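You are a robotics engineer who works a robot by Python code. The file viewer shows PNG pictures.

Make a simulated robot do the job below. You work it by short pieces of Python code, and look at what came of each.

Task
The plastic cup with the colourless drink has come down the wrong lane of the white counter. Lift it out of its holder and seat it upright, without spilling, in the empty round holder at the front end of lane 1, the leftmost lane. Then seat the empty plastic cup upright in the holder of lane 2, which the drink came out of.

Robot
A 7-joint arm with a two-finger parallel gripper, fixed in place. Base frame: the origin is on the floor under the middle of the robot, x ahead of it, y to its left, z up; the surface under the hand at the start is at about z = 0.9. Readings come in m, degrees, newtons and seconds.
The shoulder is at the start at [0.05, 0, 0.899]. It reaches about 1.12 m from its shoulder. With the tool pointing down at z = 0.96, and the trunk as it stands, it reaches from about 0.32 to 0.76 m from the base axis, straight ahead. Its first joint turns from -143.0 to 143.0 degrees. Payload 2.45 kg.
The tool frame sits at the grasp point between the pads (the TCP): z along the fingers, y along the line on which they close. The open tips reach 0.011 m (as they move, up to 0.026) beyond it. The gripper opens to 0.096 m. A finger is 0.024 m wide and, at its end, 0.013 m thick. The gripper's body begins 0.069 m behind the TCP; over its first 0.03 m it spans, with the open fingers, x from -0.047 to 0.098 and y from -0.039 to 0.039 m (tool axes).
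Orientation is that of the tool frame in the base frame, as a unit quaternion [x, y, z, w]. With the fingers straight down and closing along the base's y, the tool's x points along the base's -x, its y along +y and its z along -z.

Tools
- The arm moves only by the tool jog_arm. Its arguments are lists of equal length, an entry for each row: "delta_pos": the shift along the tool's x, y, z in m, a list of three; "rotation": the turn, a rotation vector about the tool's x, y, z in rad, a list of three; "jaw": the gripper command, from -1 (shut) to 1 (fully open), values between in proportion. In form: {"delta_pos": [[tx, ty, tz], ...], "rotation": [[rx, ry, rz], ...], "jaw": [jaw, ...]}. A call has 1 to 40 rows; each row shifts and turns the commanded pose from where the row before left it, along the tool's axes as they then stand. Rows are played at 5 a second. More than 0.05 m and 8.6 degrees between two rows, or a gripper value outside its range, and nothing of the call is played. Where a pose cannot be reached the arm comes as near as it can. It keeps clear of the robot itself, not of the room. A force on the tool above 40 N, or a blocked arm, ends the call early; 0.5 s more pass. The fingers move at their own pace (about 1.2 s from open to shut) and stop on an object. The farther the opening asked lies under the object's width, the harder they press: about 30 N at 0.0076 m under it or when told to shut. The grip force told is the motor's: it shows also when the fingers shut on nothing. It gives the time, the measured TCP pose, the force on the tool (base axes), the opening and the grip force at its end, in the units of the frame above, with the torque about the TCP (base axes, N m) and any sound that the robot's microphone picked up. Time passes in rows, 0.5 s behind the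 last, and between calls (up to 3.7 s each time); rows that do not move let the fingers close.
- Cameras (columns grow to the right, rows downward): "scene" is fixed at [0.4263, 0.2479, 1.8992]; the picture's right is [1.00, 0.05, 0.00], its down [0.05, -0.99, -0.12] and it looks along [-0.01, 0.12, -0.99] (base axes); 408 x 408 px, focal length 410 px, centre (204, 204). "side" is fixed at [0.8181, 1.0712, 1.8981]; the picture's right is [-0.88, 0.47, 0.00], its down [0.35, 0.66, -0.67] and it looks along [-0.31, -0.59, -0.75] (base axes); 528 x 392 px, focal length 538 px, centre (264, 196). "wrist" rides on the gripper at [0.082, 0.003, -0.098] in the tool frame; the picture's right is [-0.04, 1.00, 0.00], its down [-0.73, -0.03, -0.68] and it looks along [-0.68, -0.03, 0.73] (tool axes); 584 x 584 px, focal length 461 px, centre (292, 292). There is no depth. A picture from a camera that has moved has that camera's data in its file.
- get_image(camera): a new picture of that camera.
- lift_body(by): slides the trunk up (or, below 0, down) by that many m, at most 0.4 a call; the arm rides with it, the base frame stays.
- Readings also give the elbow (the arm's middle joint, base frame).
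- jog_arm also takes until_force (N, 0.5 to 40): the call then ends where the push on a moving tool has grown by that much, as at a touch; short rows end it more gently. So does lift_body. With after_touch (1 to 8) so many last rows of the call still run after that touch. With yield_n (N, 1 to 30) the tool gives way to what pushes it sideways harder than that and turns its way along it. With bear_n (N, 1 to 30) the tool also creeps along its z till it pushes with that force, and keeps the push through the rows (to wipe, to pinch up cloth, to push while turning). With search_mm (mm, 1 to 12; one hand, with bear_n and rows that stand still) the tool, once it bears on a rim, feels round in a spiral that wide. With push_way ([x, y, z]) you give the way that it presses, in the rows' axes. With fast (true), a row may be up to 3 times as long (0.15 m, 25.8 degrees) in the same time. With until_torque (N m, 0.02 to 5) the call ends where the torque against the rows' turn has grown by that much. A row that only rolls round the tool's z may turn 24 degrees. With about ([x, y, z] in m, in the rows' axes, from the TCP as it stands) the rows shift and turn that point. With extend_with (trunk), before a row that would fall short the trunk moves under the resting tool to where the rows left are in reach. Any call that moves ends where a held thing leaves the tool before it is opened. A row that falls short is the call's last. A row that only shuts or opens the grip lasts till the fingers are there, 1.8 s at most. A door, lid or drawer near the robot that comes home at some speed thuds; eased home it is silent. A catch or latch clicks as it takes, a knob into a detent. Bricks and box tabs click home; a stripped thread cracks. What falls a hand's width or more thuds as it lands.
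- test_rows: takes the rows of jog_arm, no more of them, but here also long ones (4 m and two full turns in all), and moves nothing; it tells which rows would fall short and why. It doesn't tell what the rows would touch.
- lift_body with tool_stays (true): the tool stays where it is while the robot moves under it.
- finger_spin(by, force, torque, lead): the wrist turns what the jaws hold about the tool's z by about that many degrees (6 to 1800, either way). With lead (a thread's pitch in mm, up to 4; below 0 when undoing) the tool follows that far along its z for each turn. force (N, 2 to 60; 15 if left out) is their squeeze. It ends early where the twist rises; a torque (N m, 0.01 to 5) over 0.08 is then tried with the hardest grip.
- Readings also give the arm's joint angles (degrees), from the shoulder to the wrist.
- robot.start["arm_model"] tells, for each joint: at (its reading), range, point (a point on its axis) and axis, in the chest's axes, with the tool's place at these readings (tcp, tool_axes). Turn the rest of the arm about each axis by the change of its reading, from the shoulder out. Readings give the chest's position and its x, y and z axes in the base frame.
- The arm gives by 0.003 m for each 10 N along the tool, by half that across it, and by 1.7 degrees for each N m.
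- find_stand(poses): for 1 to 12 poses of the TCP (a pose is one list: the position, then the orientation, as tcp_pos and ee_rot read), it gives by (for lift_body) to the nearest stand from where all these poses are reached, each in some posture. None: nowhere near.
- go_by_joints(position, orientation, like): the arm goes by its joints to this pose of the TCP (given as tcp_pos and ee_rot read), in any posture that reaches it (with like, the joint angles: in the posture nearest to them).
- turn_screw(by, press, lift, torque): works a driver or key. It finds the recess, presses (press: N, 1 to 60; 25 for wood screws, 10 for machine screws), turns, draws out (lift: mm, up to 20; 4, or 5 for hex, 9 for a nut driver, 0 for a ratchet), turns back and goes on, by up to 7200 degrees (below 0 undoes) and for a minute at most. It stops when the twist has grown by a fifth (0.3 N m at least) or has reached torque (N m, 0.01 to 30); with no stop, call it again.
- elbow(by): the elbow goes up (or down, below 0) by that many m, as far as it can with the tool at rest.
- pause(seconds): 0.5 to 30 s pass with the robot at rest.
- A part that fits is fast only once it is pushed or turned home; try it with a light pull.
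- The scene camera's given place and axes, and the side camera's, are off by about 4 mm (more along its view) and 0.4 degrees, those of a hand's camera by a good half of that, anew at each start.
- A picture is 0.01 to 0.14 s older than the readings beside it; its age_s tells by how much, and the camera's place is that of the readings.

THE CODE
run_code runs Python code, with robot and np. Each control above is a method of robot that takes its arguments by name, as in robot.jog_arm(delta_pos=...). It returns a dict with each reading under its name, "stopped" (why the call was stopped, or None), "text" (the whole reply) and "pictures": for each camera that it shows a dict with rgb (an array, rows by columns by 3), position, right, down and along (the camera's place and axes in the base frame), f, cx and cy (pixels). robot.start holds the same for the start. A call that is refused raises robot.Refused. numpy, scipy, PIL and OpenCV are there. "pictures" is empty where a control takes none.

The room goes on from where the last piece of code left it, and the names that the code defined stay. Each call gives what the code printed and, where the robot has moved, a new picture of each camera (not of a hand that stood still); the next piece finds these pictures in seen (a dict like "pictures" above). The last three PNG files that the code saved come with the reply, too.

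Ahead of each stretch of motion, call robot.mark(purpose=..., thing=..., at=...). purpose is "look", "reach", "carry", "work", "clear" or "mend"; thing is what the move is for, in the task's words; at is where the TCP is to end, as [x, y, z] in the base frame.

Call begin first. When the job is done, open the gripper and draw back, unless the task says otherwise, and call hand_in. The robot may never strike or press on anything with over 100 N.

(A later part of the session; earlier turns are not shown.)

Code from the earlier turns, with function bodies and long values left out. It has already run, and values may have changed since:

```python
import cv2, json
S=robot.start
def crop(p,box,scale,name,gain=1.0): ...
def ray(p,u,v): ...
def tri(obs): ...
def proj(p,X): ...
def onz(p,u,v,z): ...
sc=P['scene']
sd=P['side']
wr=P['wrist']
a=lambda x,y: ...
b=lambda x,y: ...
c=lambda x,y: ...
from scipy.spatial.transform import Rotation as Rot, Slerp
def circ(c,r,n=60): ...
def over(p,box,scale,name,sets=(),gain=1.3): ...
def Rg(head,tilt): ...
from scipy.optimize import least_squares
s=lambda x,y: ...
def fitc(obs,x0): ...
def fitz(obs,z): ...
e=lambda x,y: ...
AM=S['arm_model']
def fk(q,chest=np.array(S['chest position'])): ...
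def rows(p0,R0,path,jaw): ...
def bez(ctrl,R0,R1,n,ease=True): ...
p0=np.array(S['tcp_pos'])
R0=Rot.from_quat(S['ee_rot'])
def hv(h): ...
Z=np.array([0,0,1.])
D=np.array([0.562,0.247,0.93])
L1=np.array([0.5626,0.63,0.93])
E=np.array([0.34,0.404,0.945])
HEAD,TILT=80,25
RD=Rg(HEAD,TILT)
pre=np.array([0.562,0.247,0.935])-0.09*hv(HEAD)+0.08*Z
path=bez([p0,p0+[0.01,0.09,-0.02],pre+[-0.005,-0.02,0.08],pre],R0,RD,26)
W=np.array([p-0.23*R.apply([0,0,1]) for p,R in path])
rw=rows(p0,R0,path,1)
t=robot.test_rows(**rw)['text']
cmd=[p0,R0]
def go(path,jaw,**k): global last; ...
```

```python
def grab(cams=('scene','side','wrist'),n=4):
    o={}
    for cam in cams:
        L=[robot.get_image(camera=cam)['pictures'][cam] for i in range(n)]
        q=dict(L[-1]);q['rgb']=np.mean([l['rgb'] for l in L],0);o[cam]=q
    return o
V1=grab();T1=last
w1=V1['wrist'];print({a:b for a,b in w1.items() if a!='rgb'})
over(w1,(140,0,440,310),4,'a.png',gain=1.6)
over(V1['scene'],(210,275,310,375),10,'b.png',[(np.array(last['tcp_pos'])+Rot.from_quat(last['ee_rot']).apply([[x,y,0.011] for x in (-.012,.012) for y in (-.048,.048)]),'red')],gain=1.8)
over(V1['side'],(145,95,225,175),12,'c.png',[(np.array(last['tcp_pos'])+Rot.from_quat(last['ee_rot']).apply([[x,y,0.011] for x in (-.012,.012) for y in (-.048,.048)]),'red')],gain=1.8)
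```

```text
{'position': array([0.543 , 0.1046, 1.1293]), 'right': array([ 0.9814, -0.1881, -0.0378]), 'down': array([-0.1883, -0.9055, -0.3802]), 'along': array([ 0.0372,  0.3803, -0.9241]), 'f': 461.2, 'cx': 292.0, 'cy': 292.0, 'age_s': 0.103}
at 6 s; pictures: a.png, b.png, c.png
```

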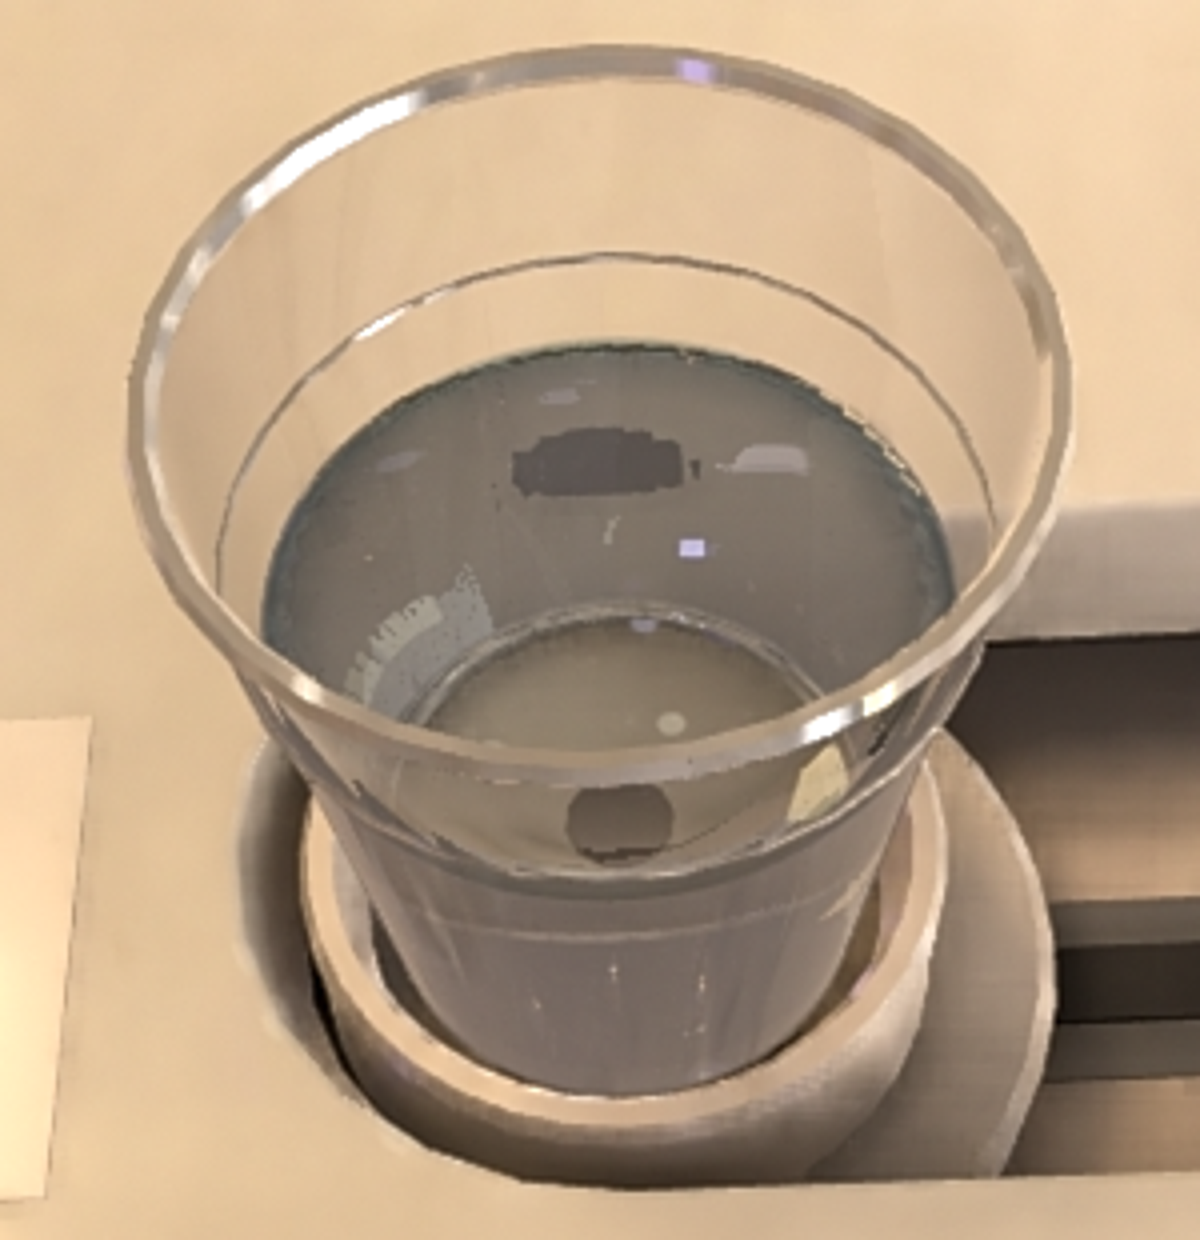

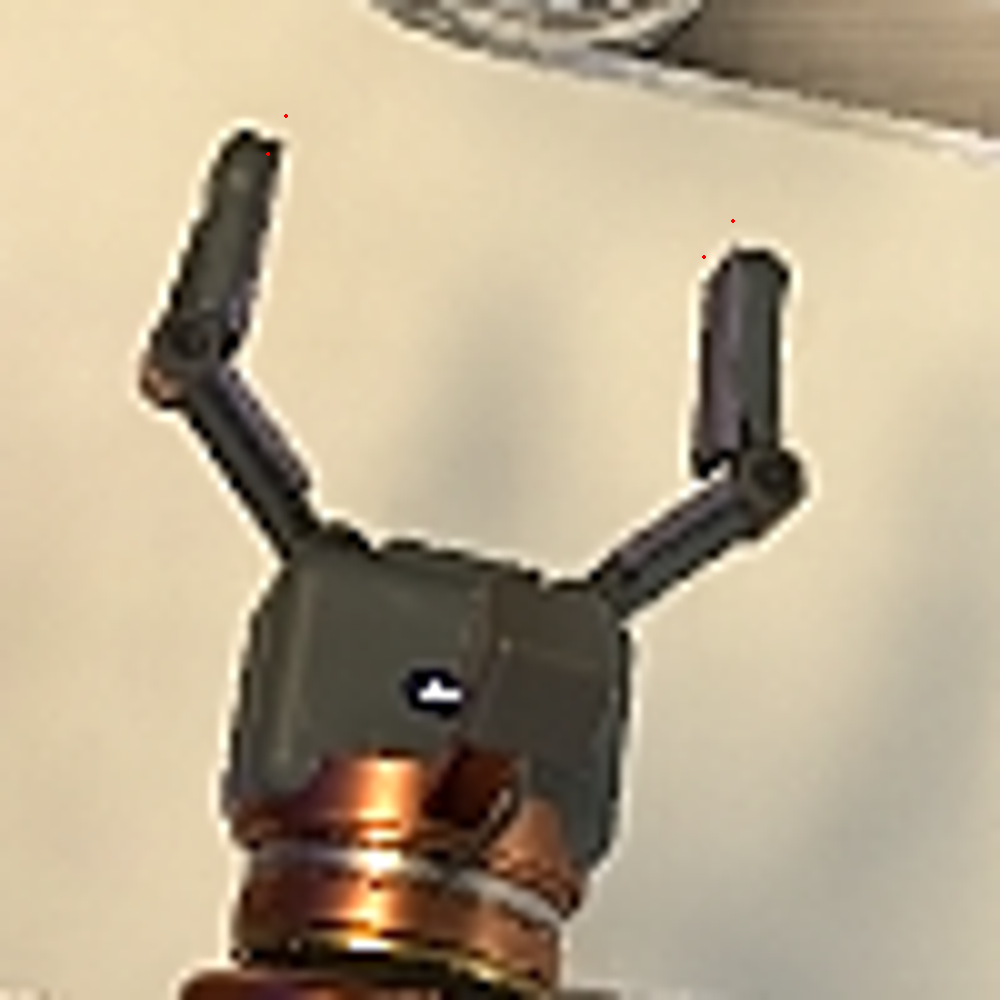

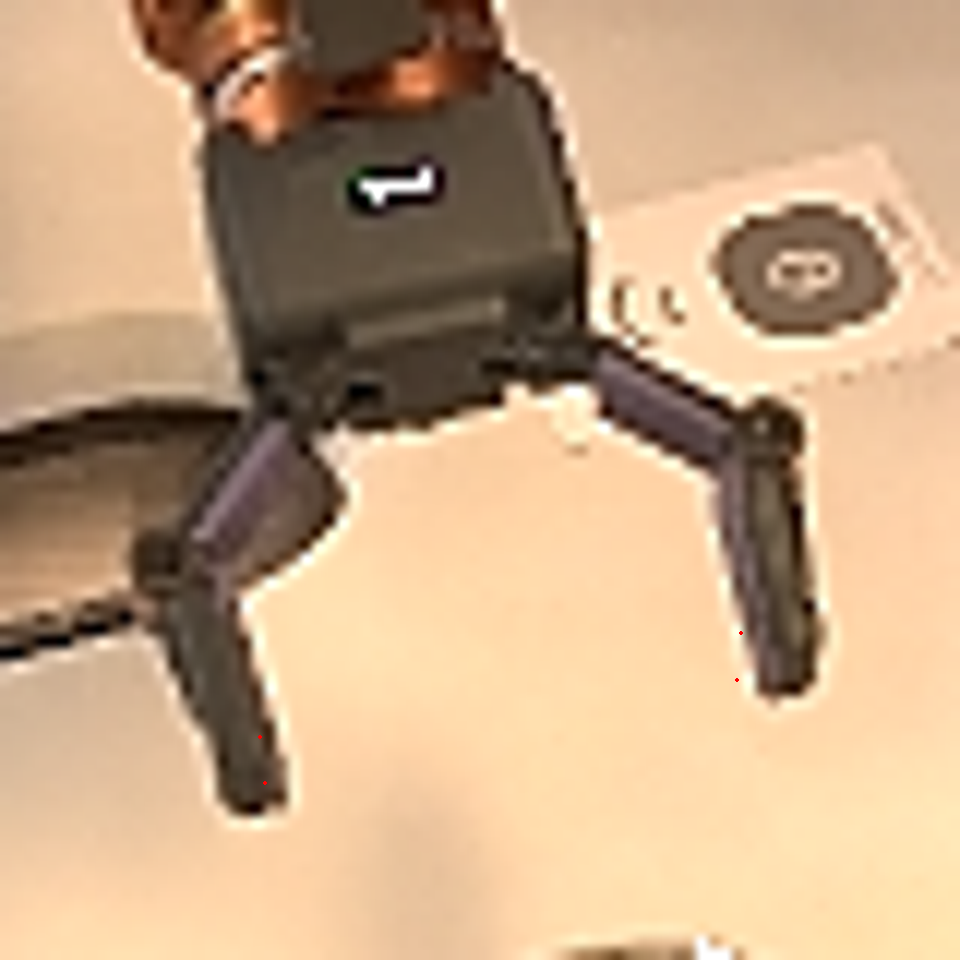

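```python
w=lambda x,y:(w1,140+x/4,y/4)
rimO=[w(*q) for q in [(620,43),(800,69),(960,160),(1052,288),(1073,410),(1040,560),(930,690),(800,752),(620,787),(450,772),(300,712),(180,600),(127,430),(160,285),(270,155),(440,69)]]
for z in (0.971,0.976,0.98,0.985):print(z,fitz(rimO,z))
holI=[w(*q) for q in [(332,860),(345,935),(400,1015),(480,1068),(620,1097),(760,1063),(850,995),(905,900),(912,830)]]
holO=[w(*q) for q in [(303,860),(320,950),(385,1038),(480,1098),(620,1125),(770,1091),(880,1005),(938,910),(943,820)]]
for z in (0.885,0.89,0.895,0.9):print(z,fitz(holI,z),fitz(holO,z))
print(onz(*w(92,717),0.89),onz(*w(46,1197),0.89))
# bundle
sc['kind']='scene';sd['kind']='side';wr['kind']='wrist';w1['kind']='wrist'
def adj(p,x):
    k={'scene':0,'side':6,'wrist':12}[p['kind']];d=x[k:k+6]
    B=np.stack([p['right'],p['down'],p['along']],1);B2=B@Rot.from_rotvec(d[3:]).as_matrix()
    return dict(position=p['position']+B@d[:3],right=B2[:,0],down=B2[:,1],along=B2[:,2],f=p['f'],cx=p['cx'],cy=p['cy'],rgb=p['rgb'])
Rt=Rot.from_quat(T1['ee_rot']);pt=np.array(T1['tcp_pos'])
tp=lambda x,y,z:pt+Rt.apply([x,y,z])
print('tips in wrist',proj(w1,np.array([tp(x,y,0.011) for x in (-.012,.012) for y in (-.048,.048)])))
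a12=lambda x,y:(sc,225+x/12,70+y/12); b12=lambda x,y:(sc,225+x/12,218+y/12); c12=lambda x,y:(sd,165+x/12,165+y/12); e14=lambda x,y:(sc,140+x/14,150+y/14)
known=[(tp(.012,-.048,.011),(sc,210+28.6,275+14.2),0.8),(tp(.012,.048,.011),(sc,210+73.0,275+25.0),0.8),
       (tp(-.012,.048,.011),(sd,145+288/12,95+800/12),0.8),(tp(-.012,-.048,.011),(sd,145+757/12,95+692/12),0.8)]
flat=[[a(405,172),c(726,177)],[a(342,949),b(590,258),(w1,32.5,241)],[a(375,84),c(849,263)],[a(566,151),c(548,316)],[a(514,290),c(497,112)],[a(320,217),c(783,65)],
      [a(297,857),b(693,308)],[a(505,901),b(452,364),w(92,717)],[a(473,1060),b(399,236),w(46,1197)],[s(461,656),(wr,170,168)],[s(309,701),(wr,186,243)],[(sc,184.3,386.5),s(860,588)]]
circles={'drink':(rimO+[c12(*q) for q in [(400,101),(250,140),(141,300),(210,430),(390,473),(570,410),(649,280),(590,160)]]+[b12(*q) for q in [(760,480),(700,315),(690,655),(490,745)]],[0.563,0.25,0.975,0.048]),
 'hol2':(holO+[c12(*q) for q in [(203,620),(280,715),(430,746),(590,685),(662,560)]]+[b12(*q) for q in [(203,450),(260,305),(240,580)]],[0.563,0.25,0.89,0.046]),
 'hol1':([a12(*q) for q in [(495,225),(650,290),(714,440),(650,590),(495,650),(340,590),(277,440),(340,290)]]+[c(*q) for q in [(333,175),(435,215),(474,305),(432,398),(335,433),(232,393),(192,303),(232,213)]],[0.563,0.63,0.89,0.046]),
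 'empty':([e(*q) for q in [(440,111),(605,152),(731,320),(646,477),(470,531),(295,493),(166,330),(244,173)]]+[e14(*q) for q in [(435,146),(650,235),(739,450),(650,662),(435,750),(220,665),(129,450),(220,235)]],[0.34,0.405,0.99,0.048])}
def bundle(extra=lambda C,zt:[]):
    names=list(circles)
    def res(x):
        r=[]
        for k,(sp,sa,sr) in zip((0,6,12),((.003,.006,.005),(.003,.006,.005),(.0017,.003,.003))):
            r+=list(x[k:k+6]/np.array([sp,sp,sa,sr,sr,sr]))
        cache={}
        def A(p):
            if id(p) not in cache:cache[id(p)]=adj(p,x)
            return cache[id(p)]
        for X,(p,u,v),sg in known:r+=list((proj(A(p),X)[0]-[u,v])/sg)
        zt=x[18];i=19
        for obs in flat:
            X=np.r_[x[i:i+2],zt];i+=2
            for p,u,v in obs:r+=list((proj(A(p),X)[0]-[u,v])/(0.8 if p['kind']=='wrist' else 0.4))
        C={}
        for n in names:
            cc=x[i:i+4];i+=4;C[n]=cc
            for p,u,v in circles[n][0]:
                q=onz(A(p),u,v,cc[2]);dist=np.linalg.norm(q-p['position'])
                r.append((np.linalg.norm(q[:2]-cc[:2])-cc[3])*p['f']/dist/(1.0 if p['kind']=='wrist' else 0.5))
        r+=[(C['drink'][3]-C['empty'][3])/2e-4,(C['hol1'][3]-C['hol2'][3])/2e-4,(C['hol1'][2]-C['hol2'][2])/2e-4]+extra(C,zt)
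        return np.array(r)
    x0=np.r_[np.zeros(18),0.89,np.concatenate([onz(*o[0],0.89)[:2] for o in flat]),np.concatenate([circles[n][1] for n in names])]
    r=least_squares(res,x0,x_scale=0.003,loss='soft_l1');x=r.x;sg=np.sqrt(np.diag(np.linalg.inv(r.jac.T@r.jac)))
    print('rms',np.sqrt(np.mean(r.fun**2)),'\n',x[:18].reshape(3,6),'\ncounter',x[18],sg[18]);i=19+2*len(flat);C={}
    for n in names:C[n]=x[i:i+4];print(n,C[n],sg[i:i+4]);i+=4
    return x,C
XB,C=bundle()
over(w1,(0,180,584,420),2.5,'a.png',[(np.array([tp(x,y,z) for x in (-.012,.012) for y in (-.048,.048) for z in (0.011,0,-0.03)]),'red')],gain=2)
```

```text
0.971 (array([0.5663, 0.2644, 0.0541]), np.float64(0.0006329705559765142))
0.976 (array([0.5656, 0.2593, 0.0524]), np.float64(0.0006129778031029792))
0.98 (array([0.565 , 0.2553, 0.0511]), np.float64(0.0005969836008041444))
0.985 (array([0.5643, 0.2503, 0.0494]), np.float64(0.0005769908479305835))
0.885 (array([0.5651, 0.26  , 0.045 ]), np.float64(0.00015924901589062752)) (array([0.5655, 0.2603, 0.0497]), np.float64(0.00024085530224623766))
0.89 (array([0.5647, 0.2568, 0.0441]), np.float64(0.0001559897237111213)) (array([0.565 , 0.2571, 0.0487]), np.float64(0.00023592580363291523))
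0.895 (array([0.5642, 0.2536, 0.0432]), np.float64(0.00015273043153161386)) (array([0.5645, 0.2539, 0.0477]), np.float64(0.000230996305019622))
0.9 (array([0.5638, 0.2504, 0.0422]), np.float64(0.0001494711393521107)) (array([0.5641, 0.2507, 0.0467]), np.float64(0.00022606680640630176))
[0.4872 0.2954 0.89  ] [0.474  0.2149 0.89  ]
tips in wrist [[135.194  280.2653]
 [447.3634 270.7243]
 [111.4184 214.8294]
 [464.1319 202.567 ]]
rms 0.5900380038041104 
 [[-0.     -0.0023 -0.0014  0.0044  0.0012  0.0007]
 [ 0.0001 -0.0009 -0.0018  0.0022 -0.0038  0.0006]
 [ 0.0003 -0.0021  0.0023 -0.0015  0.002  -0.    ]] 
counter 0.9004703644920418 0.001434497657066398
drink [0.5653 0.2516 0.9843 0.049 ] [0.0008 0.001  0.0014 0.0003]
hol2 [0.5653 0.2524 0.8994 0.0466] [0.0008 0.0011 0.0016 0.0003]
hol1 [0.5653 0.6318 0.8994 0.0467] [0.0014 0.0021 0.0016 0.0003]
empty [0.3453 0.4066 1.0023 0.0489] [0.0013 0.0015 0.0016 0.0003]
at 6 s; pictures: a.png
```

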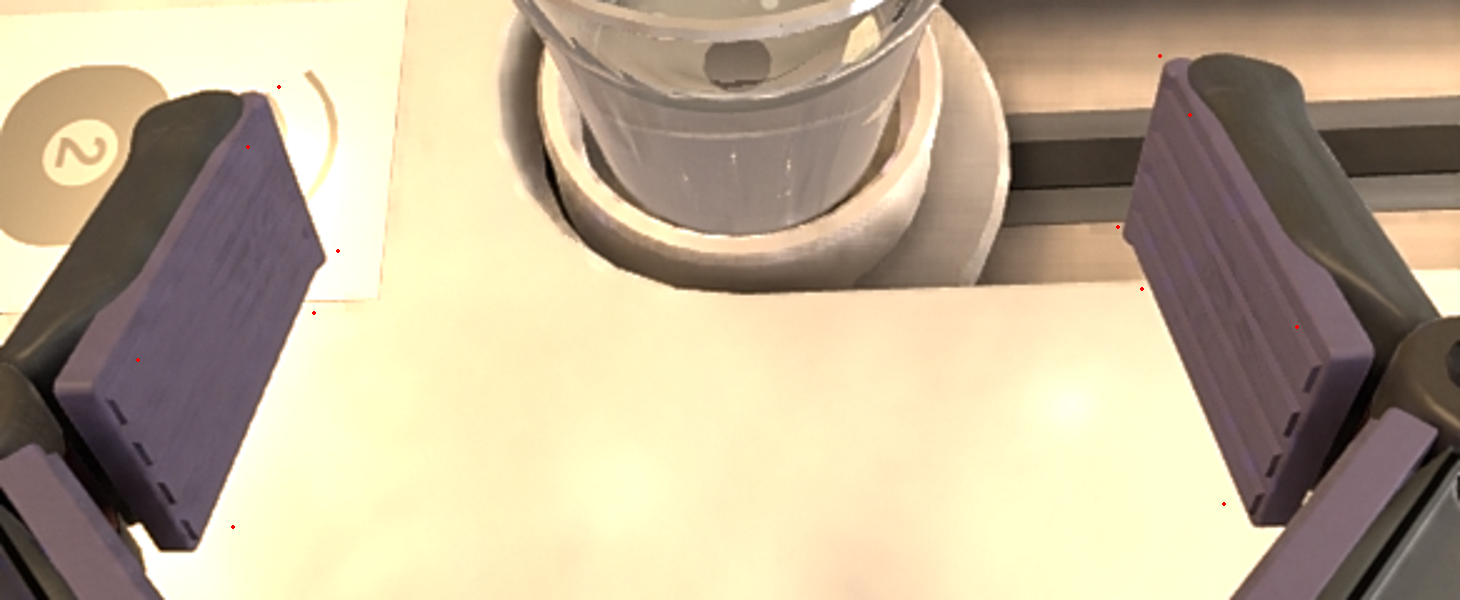

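```python
G=np.array([0.5648,0.2516,0.938])-0.004*hv(HEAD)
path=bez([cmd[0],G-0.075*hv(HEAD)+0.025*Z,G-0.05*hv(HEAD)+0.004*Z,G],RD,RD,12)
robot.mark(purpose='reach',thing='plastic cup with the colourless drink',at=G.tolist())
go(path,1)
```

```text
t: 8.3
tcp_pos: [0.5649, 0.2487, 0.9374]
ee_rot: [0.645, 0.542, 0.412, -0.347]
contact_force: [-0.8, -0.3, 0.7]
wrist_torque: [0.01, -0.01, -0.05]
finger_gap: 0.0959
gripper_force: 0.0
joint angles: [-18.0, 12.5, 29.7, 26.2, 31.6, 13.6, 51.1]
elbow: [0.4018, -0.0937, 1.1988]
joints allow a turn about the tool's z of: [140.0, -230.0]
trunk travel left (down, up): [-0.559, 0.081]
chest position: [-0.0002, 0.0002, 0.9841]
chest axes: [[1.0, 0.0, 0.0], [0.0, 1.0, -0.0001], [0.0, 0.0001, 1.0]]
cmd [0.5641 0.2477 0.938 ] rot err [0.1324 0.1868 0.0031]
at 8 s; pictures: scene, wrist, side
```

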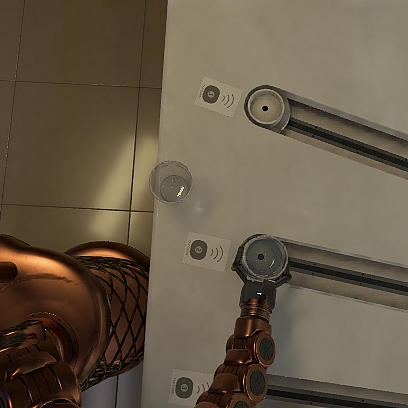

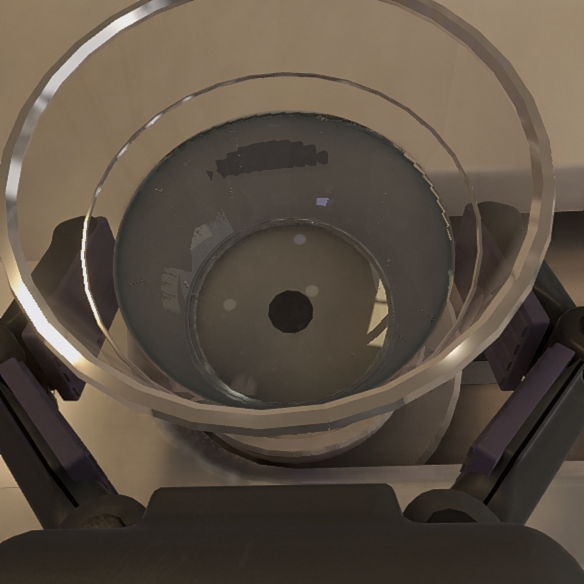

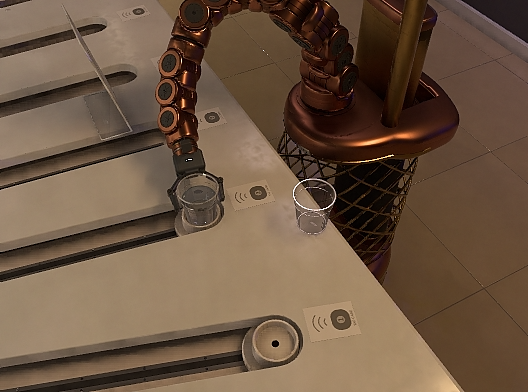

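```python
w2=dict(seen['wrist']);w2['kind']='wrist';T2=last
rim2=[(w2,*q) for q in [(0,165),(30,93),(84,38),(145,0),(445,3),(500,52),(538,115),(555,200),(540,290),(495,350),(420,402),(300,430),(165,414),(85,382),(25,318)]]
circles['drink']=(circles['drink'][0]+rim2,circles['drink'][1])
XB,C=bundle()
A2=adj(w2,XB)
for z in (0.957,0.96,0.963):print('step',z,fitz([(A2,*q) for q in [(288,74),(190,97),(110,170),(85,260),(105,330),(400,103),(465,175),(481,250),(465,315)]],z))
for z in (0.94,0.945,0.95):print('liquid',z,fitz([(A2,*q) for q in [(288,112),(190,141),(130,205),(115,265),(135,335),(390,142),(440,198),(456,255),(440,320)]],z))
print('hole',onz(A2,291,312,0.883))
jw=lambda g:g/0.048-1
JD=jw(0.080)
robot.mark(purpose='reach',thing='plastic cup with the colourless drink',at=G.tolist())
go([(G,RD)]*3,JD)
```

```text
rms 1.1588720076833154 
 [[-0.0002 -0.0022  0.0002  0.0044  0.0015  0.0009]
 [ 0.0003 -0.0008 -0.0005  0.0016 -0.0039  0.0017]
 [ 0.0007  0.0001  0.005   0.0083  0.0007 -0.0054]] 
counter 0.8991850340496601 0.0012998866572218534
drink [0.5648 0.2516 0.9833 0.049 ] [0.0008 0.0009 0.0013 0.0002]
hol2 [0.5652 0.2529 0.8986 0.0464] [0.0008 0.001  0.0015 0.0003]
hol1 [0.5654 0.6316 0.8985 0.0465] [0.0014 0.0018 0.0015 0.0003]
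empty [0.3454 0.4066 1.0011 0.0489] [0.0012 0.0014 0.0016 0.0003]
step 0.957 (array([0.5651, 0.2533, 0.0454]), np.float64(0.00020540631508619942))
step 0.96 (array([0.5649, 0.2515, 0.0439]), np.float64(0.00019869866931753838))
step 0.963 (array([0.5648, 0.2496, 0.0424]), np.float64(0.0001919910235489008))
liquid 0.94 (array([0.5654, 0.2568, 0.0451]), np.float64(0.00016244670178878635))
liquid 0.945 (array([0.5651, 0.254 , 0.0431]), np.float64(0.00015498599286417142))
liquid 0.95 (array([0.5649, 0.2513, 0.041 ]), np.float64(0.00014752528393962192))
hole [0.5654 0.2578 0.883 ]
t: 9.5
tcp_pos: [0.5654, 0.248, 0.9383]
ee_rot: [0.645, 0.542, 0.412, -0.347]
contact_force: [0.2, -0.3, 1.8]
mean force: [0.13, 0.4, 0.98]
wrist_torque: [0.0, -0.01, 0.02]
finger_gap: 0.0825
gripper_force: 7.8
joint angles: [-17.9, 12.5, 29.7, 26.2, 31.6, 13.6, 51.1]
elbow: [0.4026, -0.0929, 1.1987]
joints allow a turn about the tool's z of: [140.0, -230.0]
trunk travel left (down, up): [-0.559, 0.081]
chest position: [-0.0002, 0.0002, 0.9841]
chest axes: [[1.0, 0.0001, 0.0], [-0.0001, 1.0, -0.0001], [0.0, 0.0001, 1.0]]
cmd [0.5641 0.2477 0.938 ] rot err [0.1324 0.1868 0.0031]
at 10 s; pictures: scene, wrist, side
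```

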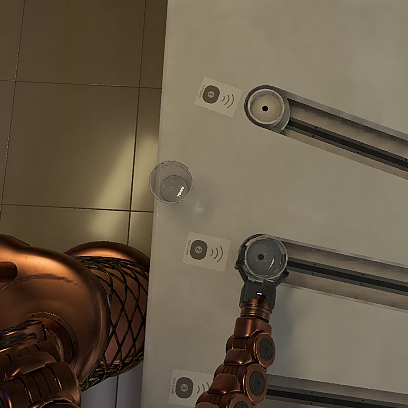

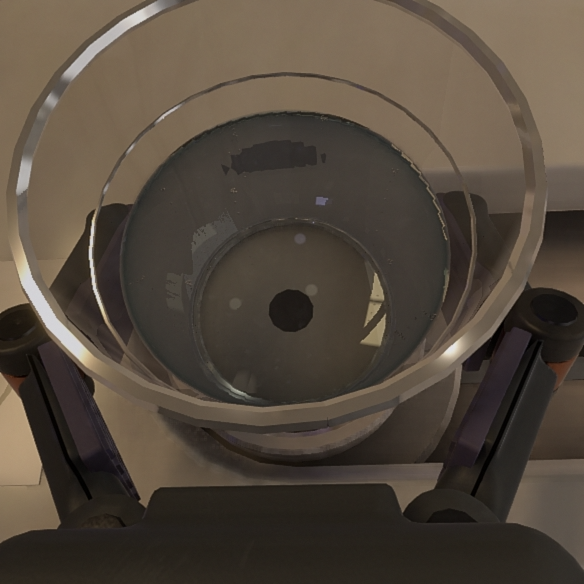

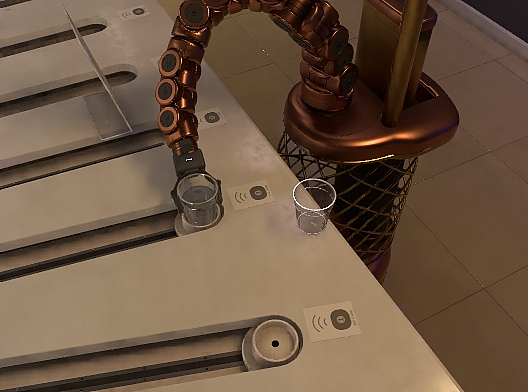

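```python
w3=dict(seen['wrist']);w3['kind']='wrist';T3=last
up=G+0.05*Z
robot.mark(purpose='carry',thing='plastic cup with the colourless drink',at=up.tolist())
go(bez([G,up],RD,RD,9),JD)
```

```text
t: 11.8
tcp_pos: [0.5666, 0.2492, 0.9888]
ee_rot: [0.645, 0.543, 0.411, -0.348]
contact_force: [-0.8, -0.3, -2.3]
wrist_torque: [-0.01, -0.02, -0.05]
finger_gap: 0.0822
gripper_force: 7.8
joint angles: [-16.3, 10.8, 26.6, 26.2, 33.4, 14.3, 56.8]
elbow: [0.3881, -0.0886, 1.2427]
joints allow a turn about the tool's z of: [130.0, -240.0]
trunk travel left (down, up): [-0.559, 0.081]
chest position: [-0.0001, 0.0002, 0.9841]
chest axes: [[1.0, 0.0, -0.0001], [0.0, 1.0, -0.0001], [0.0001, 0.0001, 1.0]]
cmd [0.5641 0.2477 0.988 ] rot err [0.3156 0.1352 0.0158]
at 12 s; pictures: scene, wrist, side
```

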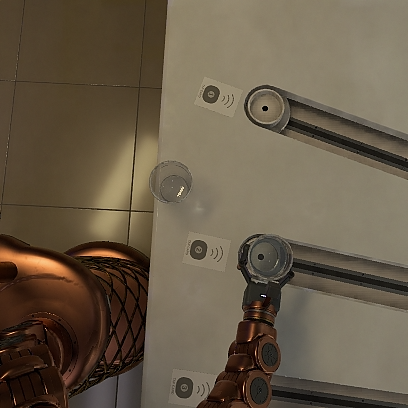

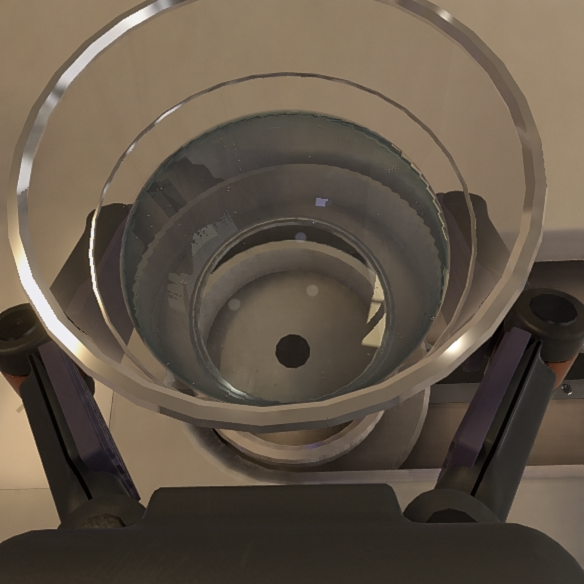

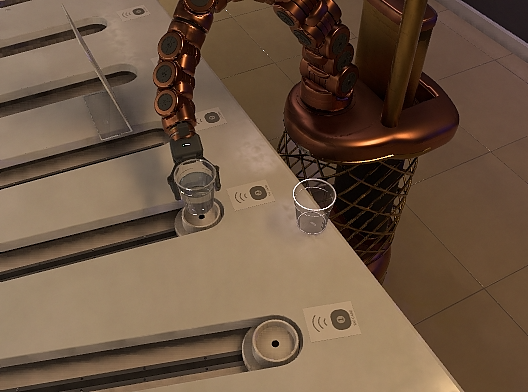

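```python
w4=dict(seen['wrist']);w4['kind']='wrist';T4=last
off=np.r_[C['hol1'][:2]-C['hol2'][:2],0]
G1=G+off
ab=G1+0.034*Z
path=bez([cmd[0],cmd[0]+0.25*off+0.012*Z,G1-0.03*off+0.07*Z,ab],RD,RD,28)
t=robot.test_rows(**rows(*cmd,path,JD))['text'];print(t)
if 'every row' in t:
    robot.mark(purpose='carry',thing='plastic cup with the colourless drink',at=ab.tolist())
    go(path,JD)
```

```text
every row is in reach
t: 17.7
tcp_pos: [0.5647, 0.6286, 0.9721]
ee_rot: [0.647, 0.542, 0.411, -0.346]
contact_force: [-1.2, -0.2, -3.3]
wrist_torque: [-0.02, -0.01, 0.02]
finger_gap: 0.0825
gripper_force: 7.4
joint angles: [-65.4, 18.4, 22.4, 15.1, 62.3, 11.5, 71.4]
elbow: [0.3882, 0.2599, 1.1986]
joints allow a turn about the tool's z of: [110.0, -260.0]
trunk travel left (down, up): [-0.559, 0.081]
chest position: [-0.0001, 0.0006, 0.9841]
chest axes: [[1.0, 0.0, -0.0001], [0.0, 1.0, -0.0005], [0.0001, 0.0005, 1.0]]
cmd [0.5643 0.6264 0.972 ] rot err [ 0.0413 -0.0437  0.1197]
at 18 s; pictures: scene, wrist, side
```

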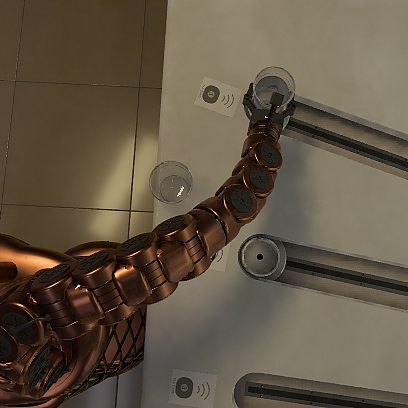

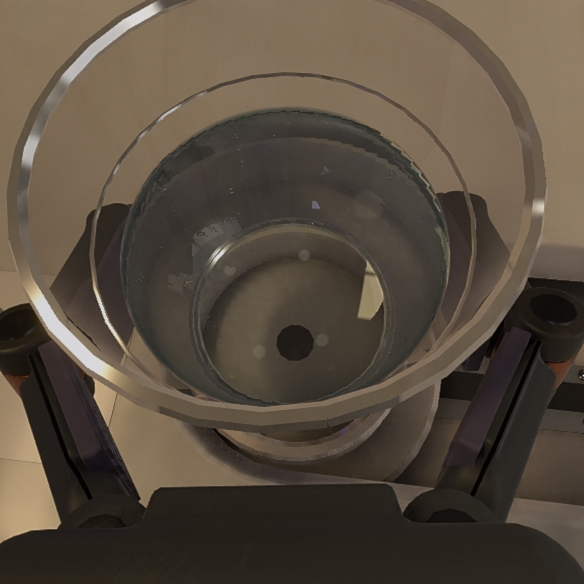

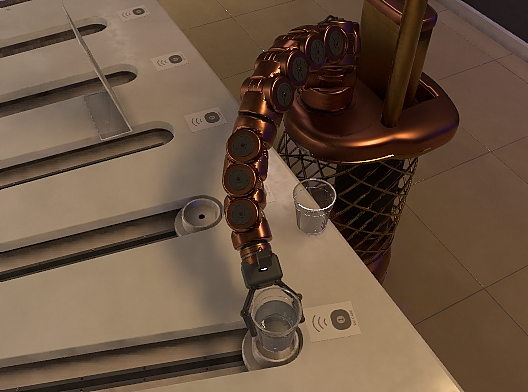

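```python
w5=dict(seen['wrist']);w5['kind']='wrist';T5=last
def hole(p,u,v,r=30):
    g=p['rgb'].astype(float).mean(2);u,v=int(u),int(v);sub=cv2.GaussianBlur(g[v-r:v+r+1,u-r:u+r+1],(3,3),0)
    th=(sub[r-3:r+4,r-3:r+4].mean()+np.median(np.r_[sub[0],sub[-1],sub[:,0],sub[:,-1]]))/2
    n,lab=cv2.connectedComponents((sub<th).astype(np.uint8));m=lab==lab[r,r];yy,xx=np.nonzero(m)
    return xx.mean()+u-r+.5,yy.mean()+v-r+.5,np.sqrt(m.sum()/np.pi)
for p,uv,T in ((w3,(291,311),T3),(w4,(292,350),T4),(w5,(295,343),T5)):
    h=hole(p,*uv);X=onz(adj(p,XB),h[0],h[1],0.8825);print(h,X,X-np.array(T['tcp_pos']),'r',h[2]*((X-p['position'])@p['along'])/p['f'])
A3,A4,A5=[adj(p,XB) for p in (w3,w4,w5)]
def axis(T):return np.array(T['tcp_pos'])+(np.r_[C['drink'][:2],0.8825]-np.array(T3['tcp_pos']))
over(A4,(150,190,470,490),3.2,'a.png',[(circ(C['hol2'][:3],0.042),'red'),(circ(C['hol2'][:3],0.0465),'red'),(circ(axis(T4),0.035),'lime')],gain=2.2)
over(A5,(150,190,470,490),3.2,'b.png',[(circ(C['hol1'][:3],0.042),'red'),(circ(C['hol1'][:3],0.0465),'red'),(circ(axis(T5),0.035),'lime')],gain=2.2)
```

```text
(np.float64(291.0734501347709), np.float64(310.8766846361186), np.float64(21.73411767467788)) [0.5654 0.258  0.8825] [-0.      0.01   -0.0558] r 0.008622065482285961
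(np.float64(293.0120350109409), np.float64(351.3172866520788), np.float64(17.056823736322794)) [0.5653 0.2565 0.8825] [-0.0013  0.0073 -0.1063] r 0.008410289090453283
(np.float64(295.2134724857685), np.float64(343.0056925996205), np.float64(18.316621414379764)) [0.5657 0.6362 0.8825] [ 0.001   0.0076 -0.0896] r 0.008510665817512746
at 18 s; pictures: a.png, b.png
```

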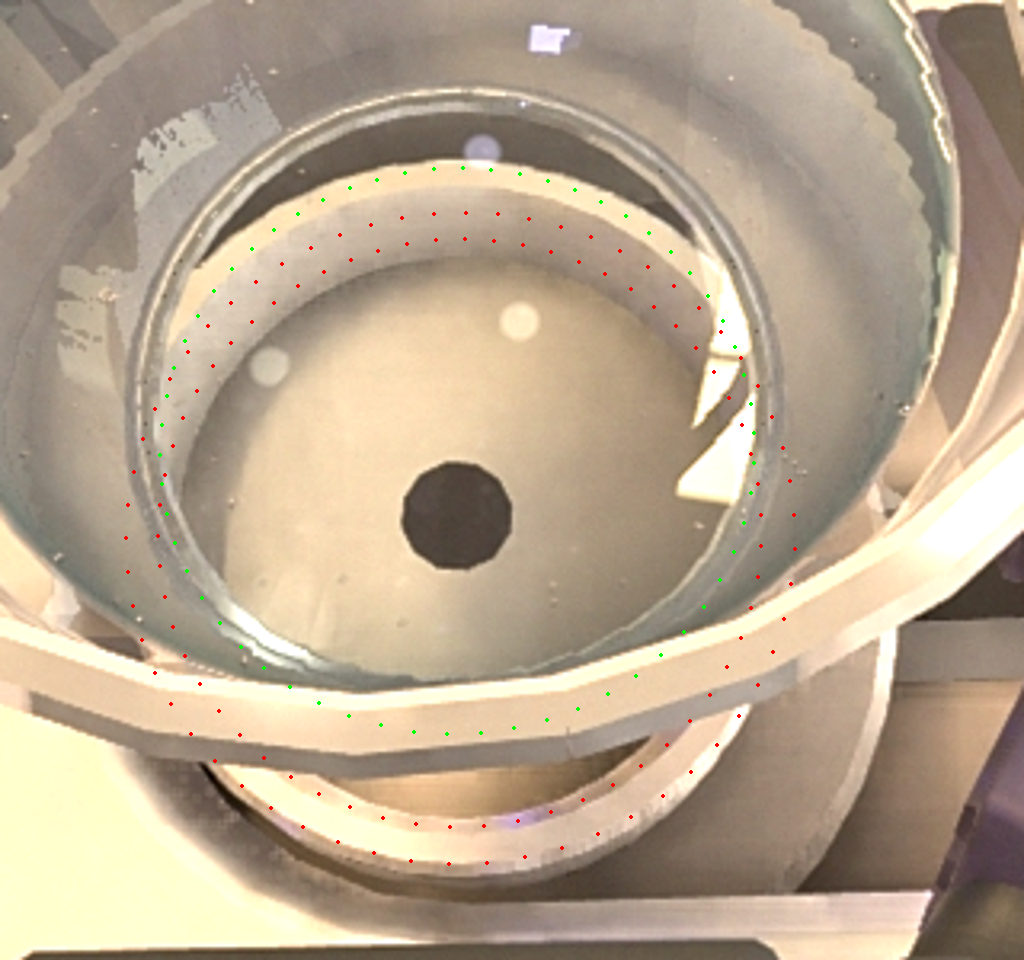

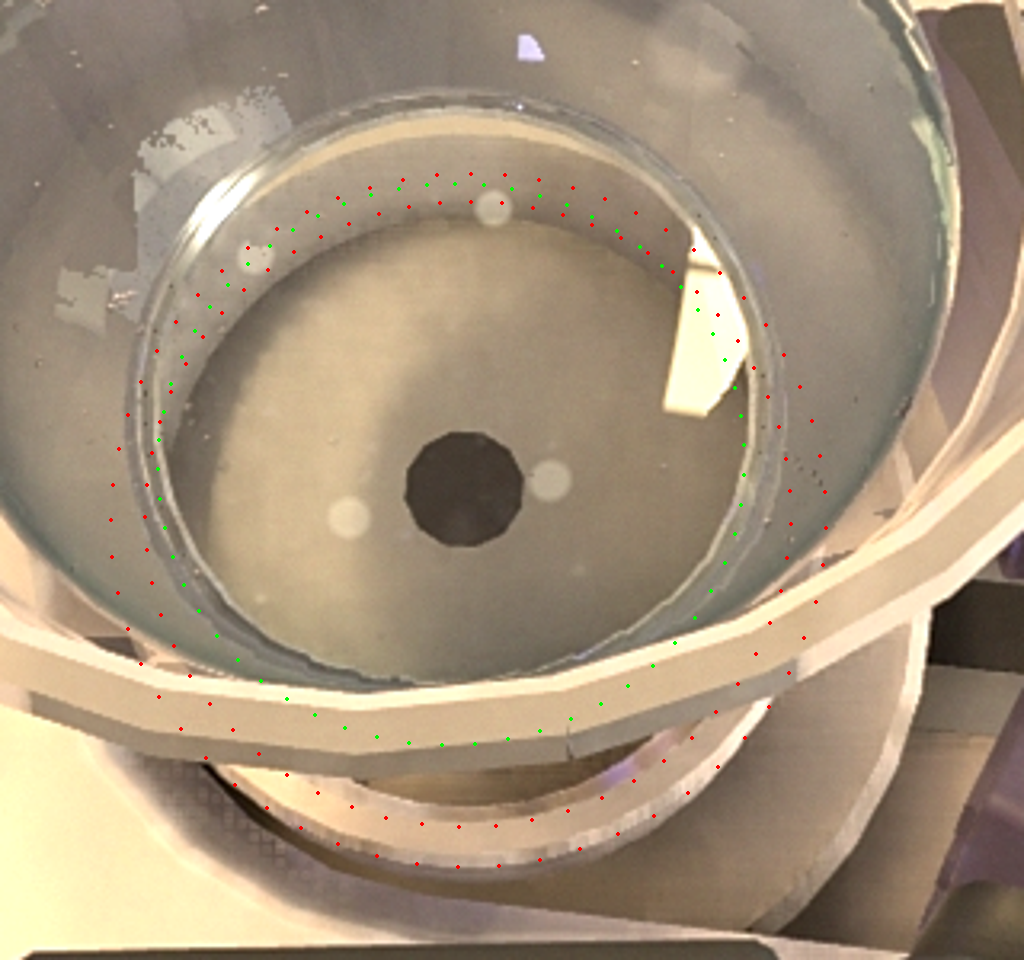

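```python
G1=np.array([0.5653,0.6264,0.9368])
robot.mark(purpose='carry',thing='plastic cup with the colourless drink',at=G1.tolist())
go(bez([cmd[0],G1+0.02*Z,G1],RD,RD,9)+[(G1,RD)]*3,JD,until_force=5)
```

```text
t: 20.4
tcp_pos: [0.5682, 0.6276, 0.939]
ee_rot: [0.647, 0.541, 0.412, -0.346]
contact_force: [-0.2, -0.3, -2.1]
wrist_torque: [-0.01, -0.04, -0.02]
finger_gap: 0.0825
gripper_force: 8.0
joint angles: [-68.4, 19.7, 24.8, 14.4, 64.3, 12.0, 67.5]
elbow: [0.392, 0.2642, 1.1718]
joints allow a turn about the tool's z of: [110.0, -250.0]
trunk travel left (down, up): [-0.559, 0.081]
chest position: [-0.0001, 0.0005, 0.984]
chest axes: [[1.0, 0.0, -0.0001], [0.0, 1.0, -0.0004], [0.0001, 0.0004, 1.0]]
stopped in row 10: the force on the tool changed by as much as was asked; the commanded pose now lies on the row's line, as far along as the tool got
cmd [0.5682 0.6276 0.939 ] rot err [0. 0. 0.]
at 20 s; pictures: scene, wrist, side
```

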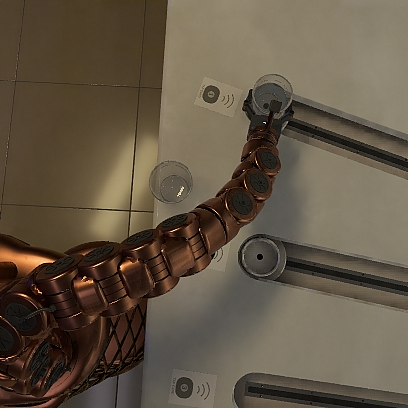

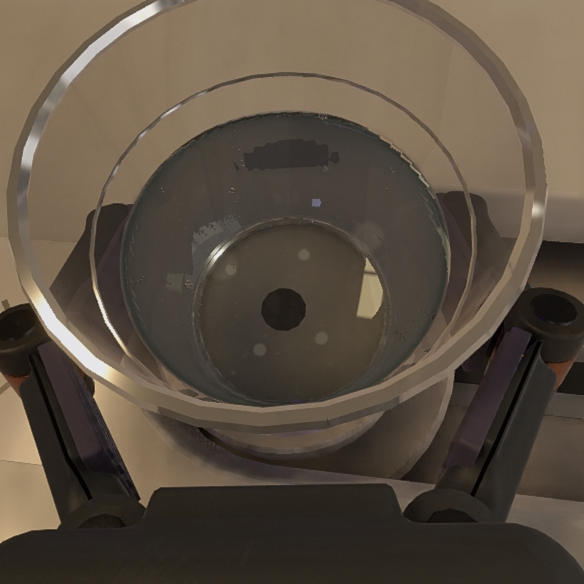

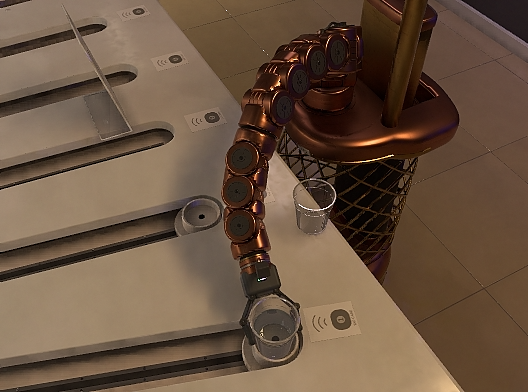

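```python
cmd[1]=RD
q=cmd[0]+[-0.002,0.0003,-0.0009]
robot.mark(purpose='clear',thing='plastic cup with the colourless drink',at=q.tolist())
go([(q,RD)]*4,[JD,JD,jw(0.088),1])
```

```text
t: 21.6
tcp_pos: [0.5652, 0.6271, 0.9377]
ee_rot: [0.647, 0.541, 0.412, -0.346]
contact_force: [0.8, -0.6, -0.3]
mean force: [0.13, -0.3, -0.18]
wrist_torque: [0.01, -0.01, 0.02]
finger_gap: 0.0961
gripper_force: 0.1
joint angles: [-68.8, 19.5, 25.1, 14.6, 64.4, 11.9, 66.8]
elbow: [0.389, 0.2641, 1.172]
joints allow a turn about the tool's z of: [110.0, -250.0]
trunk travel left (down, up): [-0.559, 0.081]
chest position: [-0.0002, 0.0004, 0.9841]
chest axes: [[1.0, 0.0, 0.0], [0.0, 1.0, -0.0003], [0.0, 0.0003, 1.0]]
cmd [0.5662 0.6279 0.9381] rot err [-0.0679  0.0699  0.1541]
at 22 s; pictures: scene, wrist, side
```

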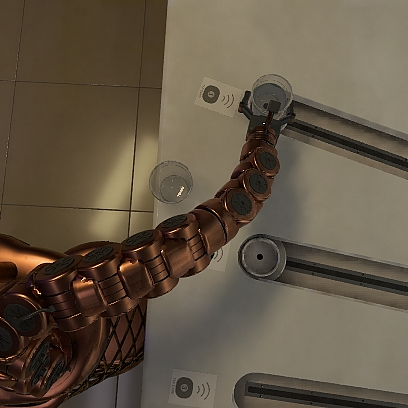

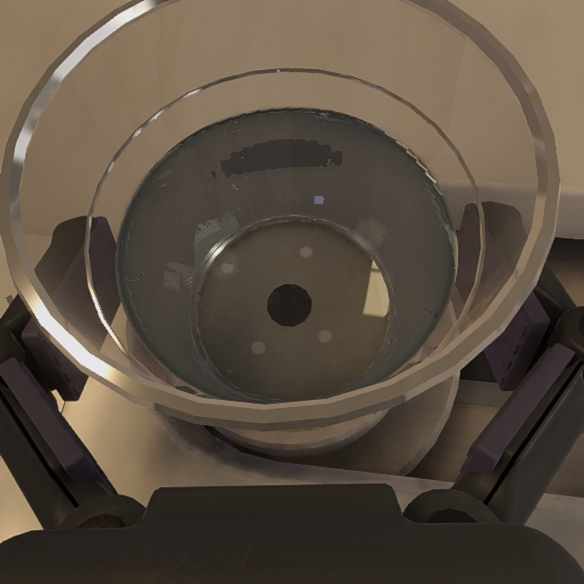

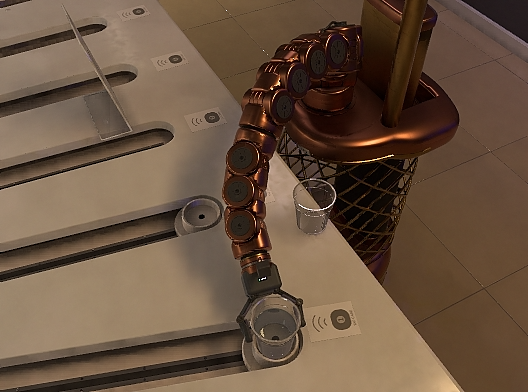

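```python
HE=120;RE=Rg(HE,TILT)
Ec=np.array([0.3454,0.4066,0.955])
preE=Ec-0.094*hv(HE)+0.077*Z
s0=cmd[0].copy()
ctrl=[s0,s0-0.14*hv(HEAD)+0.005*Z,np.array([0.53,0.36,1.05]),preE+[0.075,-0.05,0.015],preE]
pp=bez(ctrl,RD,RD,28)
Lc=np.cumsum([np.linalg.norm(b_[0]-a_[0]) for a_,b_ in zip([(s0,0)]+pp,pp)])
uu=np.clip((Lc-0.07)/(Lc[-1]-0.07),0,1);uu=uu*uu*(3-2*uu)
path=[(p,Rg(HEAD+(HE-HEAD)*u,TILT)) for (p,_),u in zip(pp,uu)]
hand=np.array([[x,y,z] for x in (-.012,.012) for y in (-.065,-.048,.048,.065) for z in (0.011,0,-.015,-.035)]+[[x,y,z] for x in (-.047,0.03) for y in (-.04,0,.04) for z in (-.069,-.1,-.15,-.2)])
def clear(path,c,zb):
    out=[]
    for p,R in path:
        X=p+R.apply(hand);h=X[:,2]-zb;rr=np.interp(h,[0,.075,.077,.097,.098,.102],[.035,.043,.0445,.047,.049,.049])
        dr=np.linalg.norm(X[:,:2]-c[:2],axis=1)-rr;dz=np.maximum(h-.102,0)
        out.append(np.min(np.where(dz>0,np.hypot(np.maximum(dr,0),dz),dr)))
    return np.array(out)
print(clear(path,np.array([0.567,0.632]),0.8825));print(clear(path,Ec,0.9))
GE=Ec-0.004*hv(HE);H2=85;R2=Rg(H2,TILT);G2=np.array([0.5652,0.2527,0.9375])-0.004*hv(H2)
print(robot.test_rows(**rows(*cmd,path+[(GE,RE),(GE+0.04*Z,RE),(G2+0.05*Z,R2),(G2,R2),(G2-0.1*hv(H2)+0.05*Z,R2)],1))['text'])
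lo,hi=np.array(AM['range']).T
def ik(p,R,q0):
    def res(q):
        a_,b_,_=fk(q);return np.r_[(a_-p)*1000,(R.inv()*b_).as_rotvec()*300,(q-q0)*np.linalg.norm(AM['axis'],axis=1)*0.02]
    r=least_squares(res,np.clip(q0,lo+.01,hi-.01),bounds=(lo,hi));return r.x
q=np.array(last['joint angles']);print(fk(q)[0])
for p,R in path[3::3]+[(GE,RE)]:
    q=ik(p,R,q);print(p,q.round(1),fk(q)[2][3:6].round(2).tolist())
```

```text
[0.0058 0.006  0.0063 0.0073 0.0105 0.0169 0.0267 0.0395 0.0531 0.0685
 0.0846 0.0995 0.1173 0.1357 0.1526 0.1694 0.186  0.2022 0.2172 0.2302
 0.2401 0.2461 0.2487 0.2491 0.2485 0.2477 0.2471 0.2469]
[0.1042 0.1028 0.1007 0.0982 0.0958 0.0941 0.0936 0.0953 0.0972 0.1011
 0.0976 0.0843 0.0756 0.0697 0.0603 0.0554 0.0565 0.0618 0.0686 0.0745
 0.0775 0.0753 0.0709 0.0657 0.061  0.0573 0.055  0.0542]
every row is in reach
[0.45   0.6192 0.9855]
[0.5627 0.6074 0.9397] [-45.6  27.    8.3   1.5  55.1  18.8 111.3] [[0.38, 0.24, 1.08], [0.44, 0.27, 1.08], [0.53, 0.42, 1.03]]
[0.556  0.5677 0.9467] [-61.1  23.7  22.7   6.9  55.2  18.9  89.7] [[0.37, 0.22, 1.12], [0.43, 0.24, 1.11], [0.52, 0.38, 1.04]]
[0.5465 0.5132 0.9629] [-62.6  20.2  29.5  10.4  46.7  19.2  77.9] [[0.38, 0.17, 1.16], [0.44, 0.19, 1.13], [0.52, 0.32, 1.05]]
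[0.5329 0.4512 0.9869] [-55.4  17.6  30.6  12.5  36.5  21.9  72.7] [[0.39, 0.11, 1.19], [0.45, 0.13, 1.17], [0.53, 0.26, 1.08]]
[0.5124 0.389  1.0131] [-47.2  16.   29.4  13.3  28.8  26.5  69.7] [[0.4, 0.07, 1.22], [0.46, 0.08, 1.2], [0.55, 0.2, 1.1]]
[0.4802 0.3363 1.0332] [-41.4  14.5  28.7  14.5  22.   29.7  65.9] [[0.4, 0.03, 1.25], [0.46, 0.04, 1.22], [0.55, 0.16, 1.12]]
[0.4352 0.3122 1.0382] [-38.9  13.   29.5  16.9  15.6  29.4  62.7] [[0.39, 0.0, 1.26], [0.45, 0.02, 1.23], [0.53, 0.14, 1.13]]
[0.4025 0.3193 1.0339] [-39.7  12.4  30.5  18.6  12.9  27.6  61.6] [[0.39, -0.0, 1.26], [0.44, 0.02, 1.23], [0.5, 0.15, 1.12]]
[0.3924 0.3252 1.032 ] [-40.4  12.3  30.8  19.2  12.5  26.8  61.5] [[0.38, -0.0, 1.26], [0.44, 0.03, 1.23], [0.49, 0.16, 1.12]]
[0.3474 0.4031 0.955 ] [-53.7  15.5  34.3  19.   17.4  23.2  54.4] [[0.39, 0.07, 1.2], [0.43, 0.1, 1.16], [0.44, 0.24, 1.04]]
at 22 s; pictures: scene, wrist, side
```

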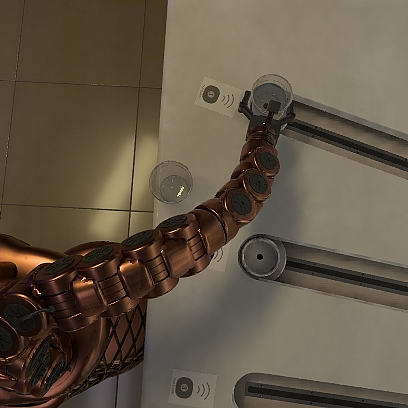

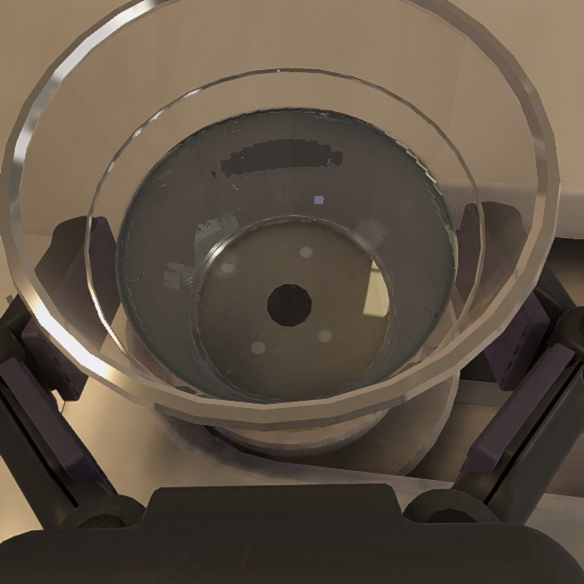

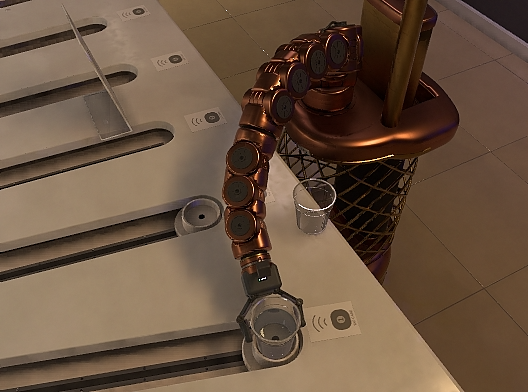

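```python
bk=s0-0.075*hv(HEAD)+0.012*Z
p1=bez([s0,s0-0.045*hv(HEAD)+0.002*Z,bk],RD,RD,7)
pp=bez([bk,bk-0.10*hv(HEAD)+0.035*Z,preE+[0.09,-0.06,0.02],preE],RD,RD,19)
uu=0.5-0.5*np.cos(np.pi*np.arange(1,20)/19)
p2=[(p,Rg(HEAD+(HE-HEAD)*u,TILT)) for (p,_),u in zip(pp,uu)]
cl=clear(p1+p2,Ec,0.9).min();t=robot.test_rows(**rows(*cmd,p1+p2,1))['text'];print(cl,t)
if cl>0.035 and 'every row' in t:
    robot.mark(purpose='clear',thing='plastic cup with the colourless drink',at=bk.tolist())
    go(p1,1)
    if not last['stopped']:
        robot.mark(purpose='reach',thing='empty plastic cup',at=preE.tolist())
        go(p2,1)
```

```text
0.04645860250921071 every row is in reach
t: 23.4
tcp_pos: [0.5521, 0.5522, 0.95]
ee_rot: [0.647, 0.54, 0.413, -0.346]
contact_force: [0.5, 0.3, 0.9]
wrist_torque: [-0.01, -0.03, 0.02]
finger_gap: 0.0961
gripper_force: 0.0
joint angles: [-63.2, 15.4, 29.5, 19.0, 57.1, 10.0, 57.2]
elbow: [0.3992, 0.1791, 1.1962]
joints allow a turn about the tool's z of: [130.0, -240.0]
trunk travel left (down, up): [-0.559, 0.081]
chest position: [-0.0002, 0.0004, 0.9841]
chest axes: [[1.0, 0.0001, 0.0], [-0.0001, 1.0, -0.0003], [0.0, 0.0003, 1.0]]
cmd [0.5532 0.554  0.9501] rot err [-0.1772  0.1835  0.1886]
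t: 27.5
tcp_pos: [0.391, 0.3243, 1.0303]
ee_rot: [0.424, 0.728, 0.27, -0.466]
contact_force: [-0.7, -0.1, -1.2]
wrist_torque: [0.0, -0.02, 0.02]
finger_gap: 0.0961
gripper_force: 0.1
joint angles: [-23.4, 9.8, 18.4, 26.0, 30.1, 23.6, 53.8]
elbow: [0.3863, 0.0003, 1.2919]
joints allow a turn about the tool's z of: [130.0, -240.0]
trunk travel left (down, up): [-0.559, 0.081]
chest position: [-0.0002, 0.0002, 0.9841]
chest axes: [[1.0, 0.0, 0.0], [0.0, 1.0, -0.0001], [0.0, 0.0001, 1.0]]
cmd [0.3924 0.3252 1.032 ] rot err [-0.2766  0.1795  0.2579]
at 28 s; pictures: scene, wrist, side
```

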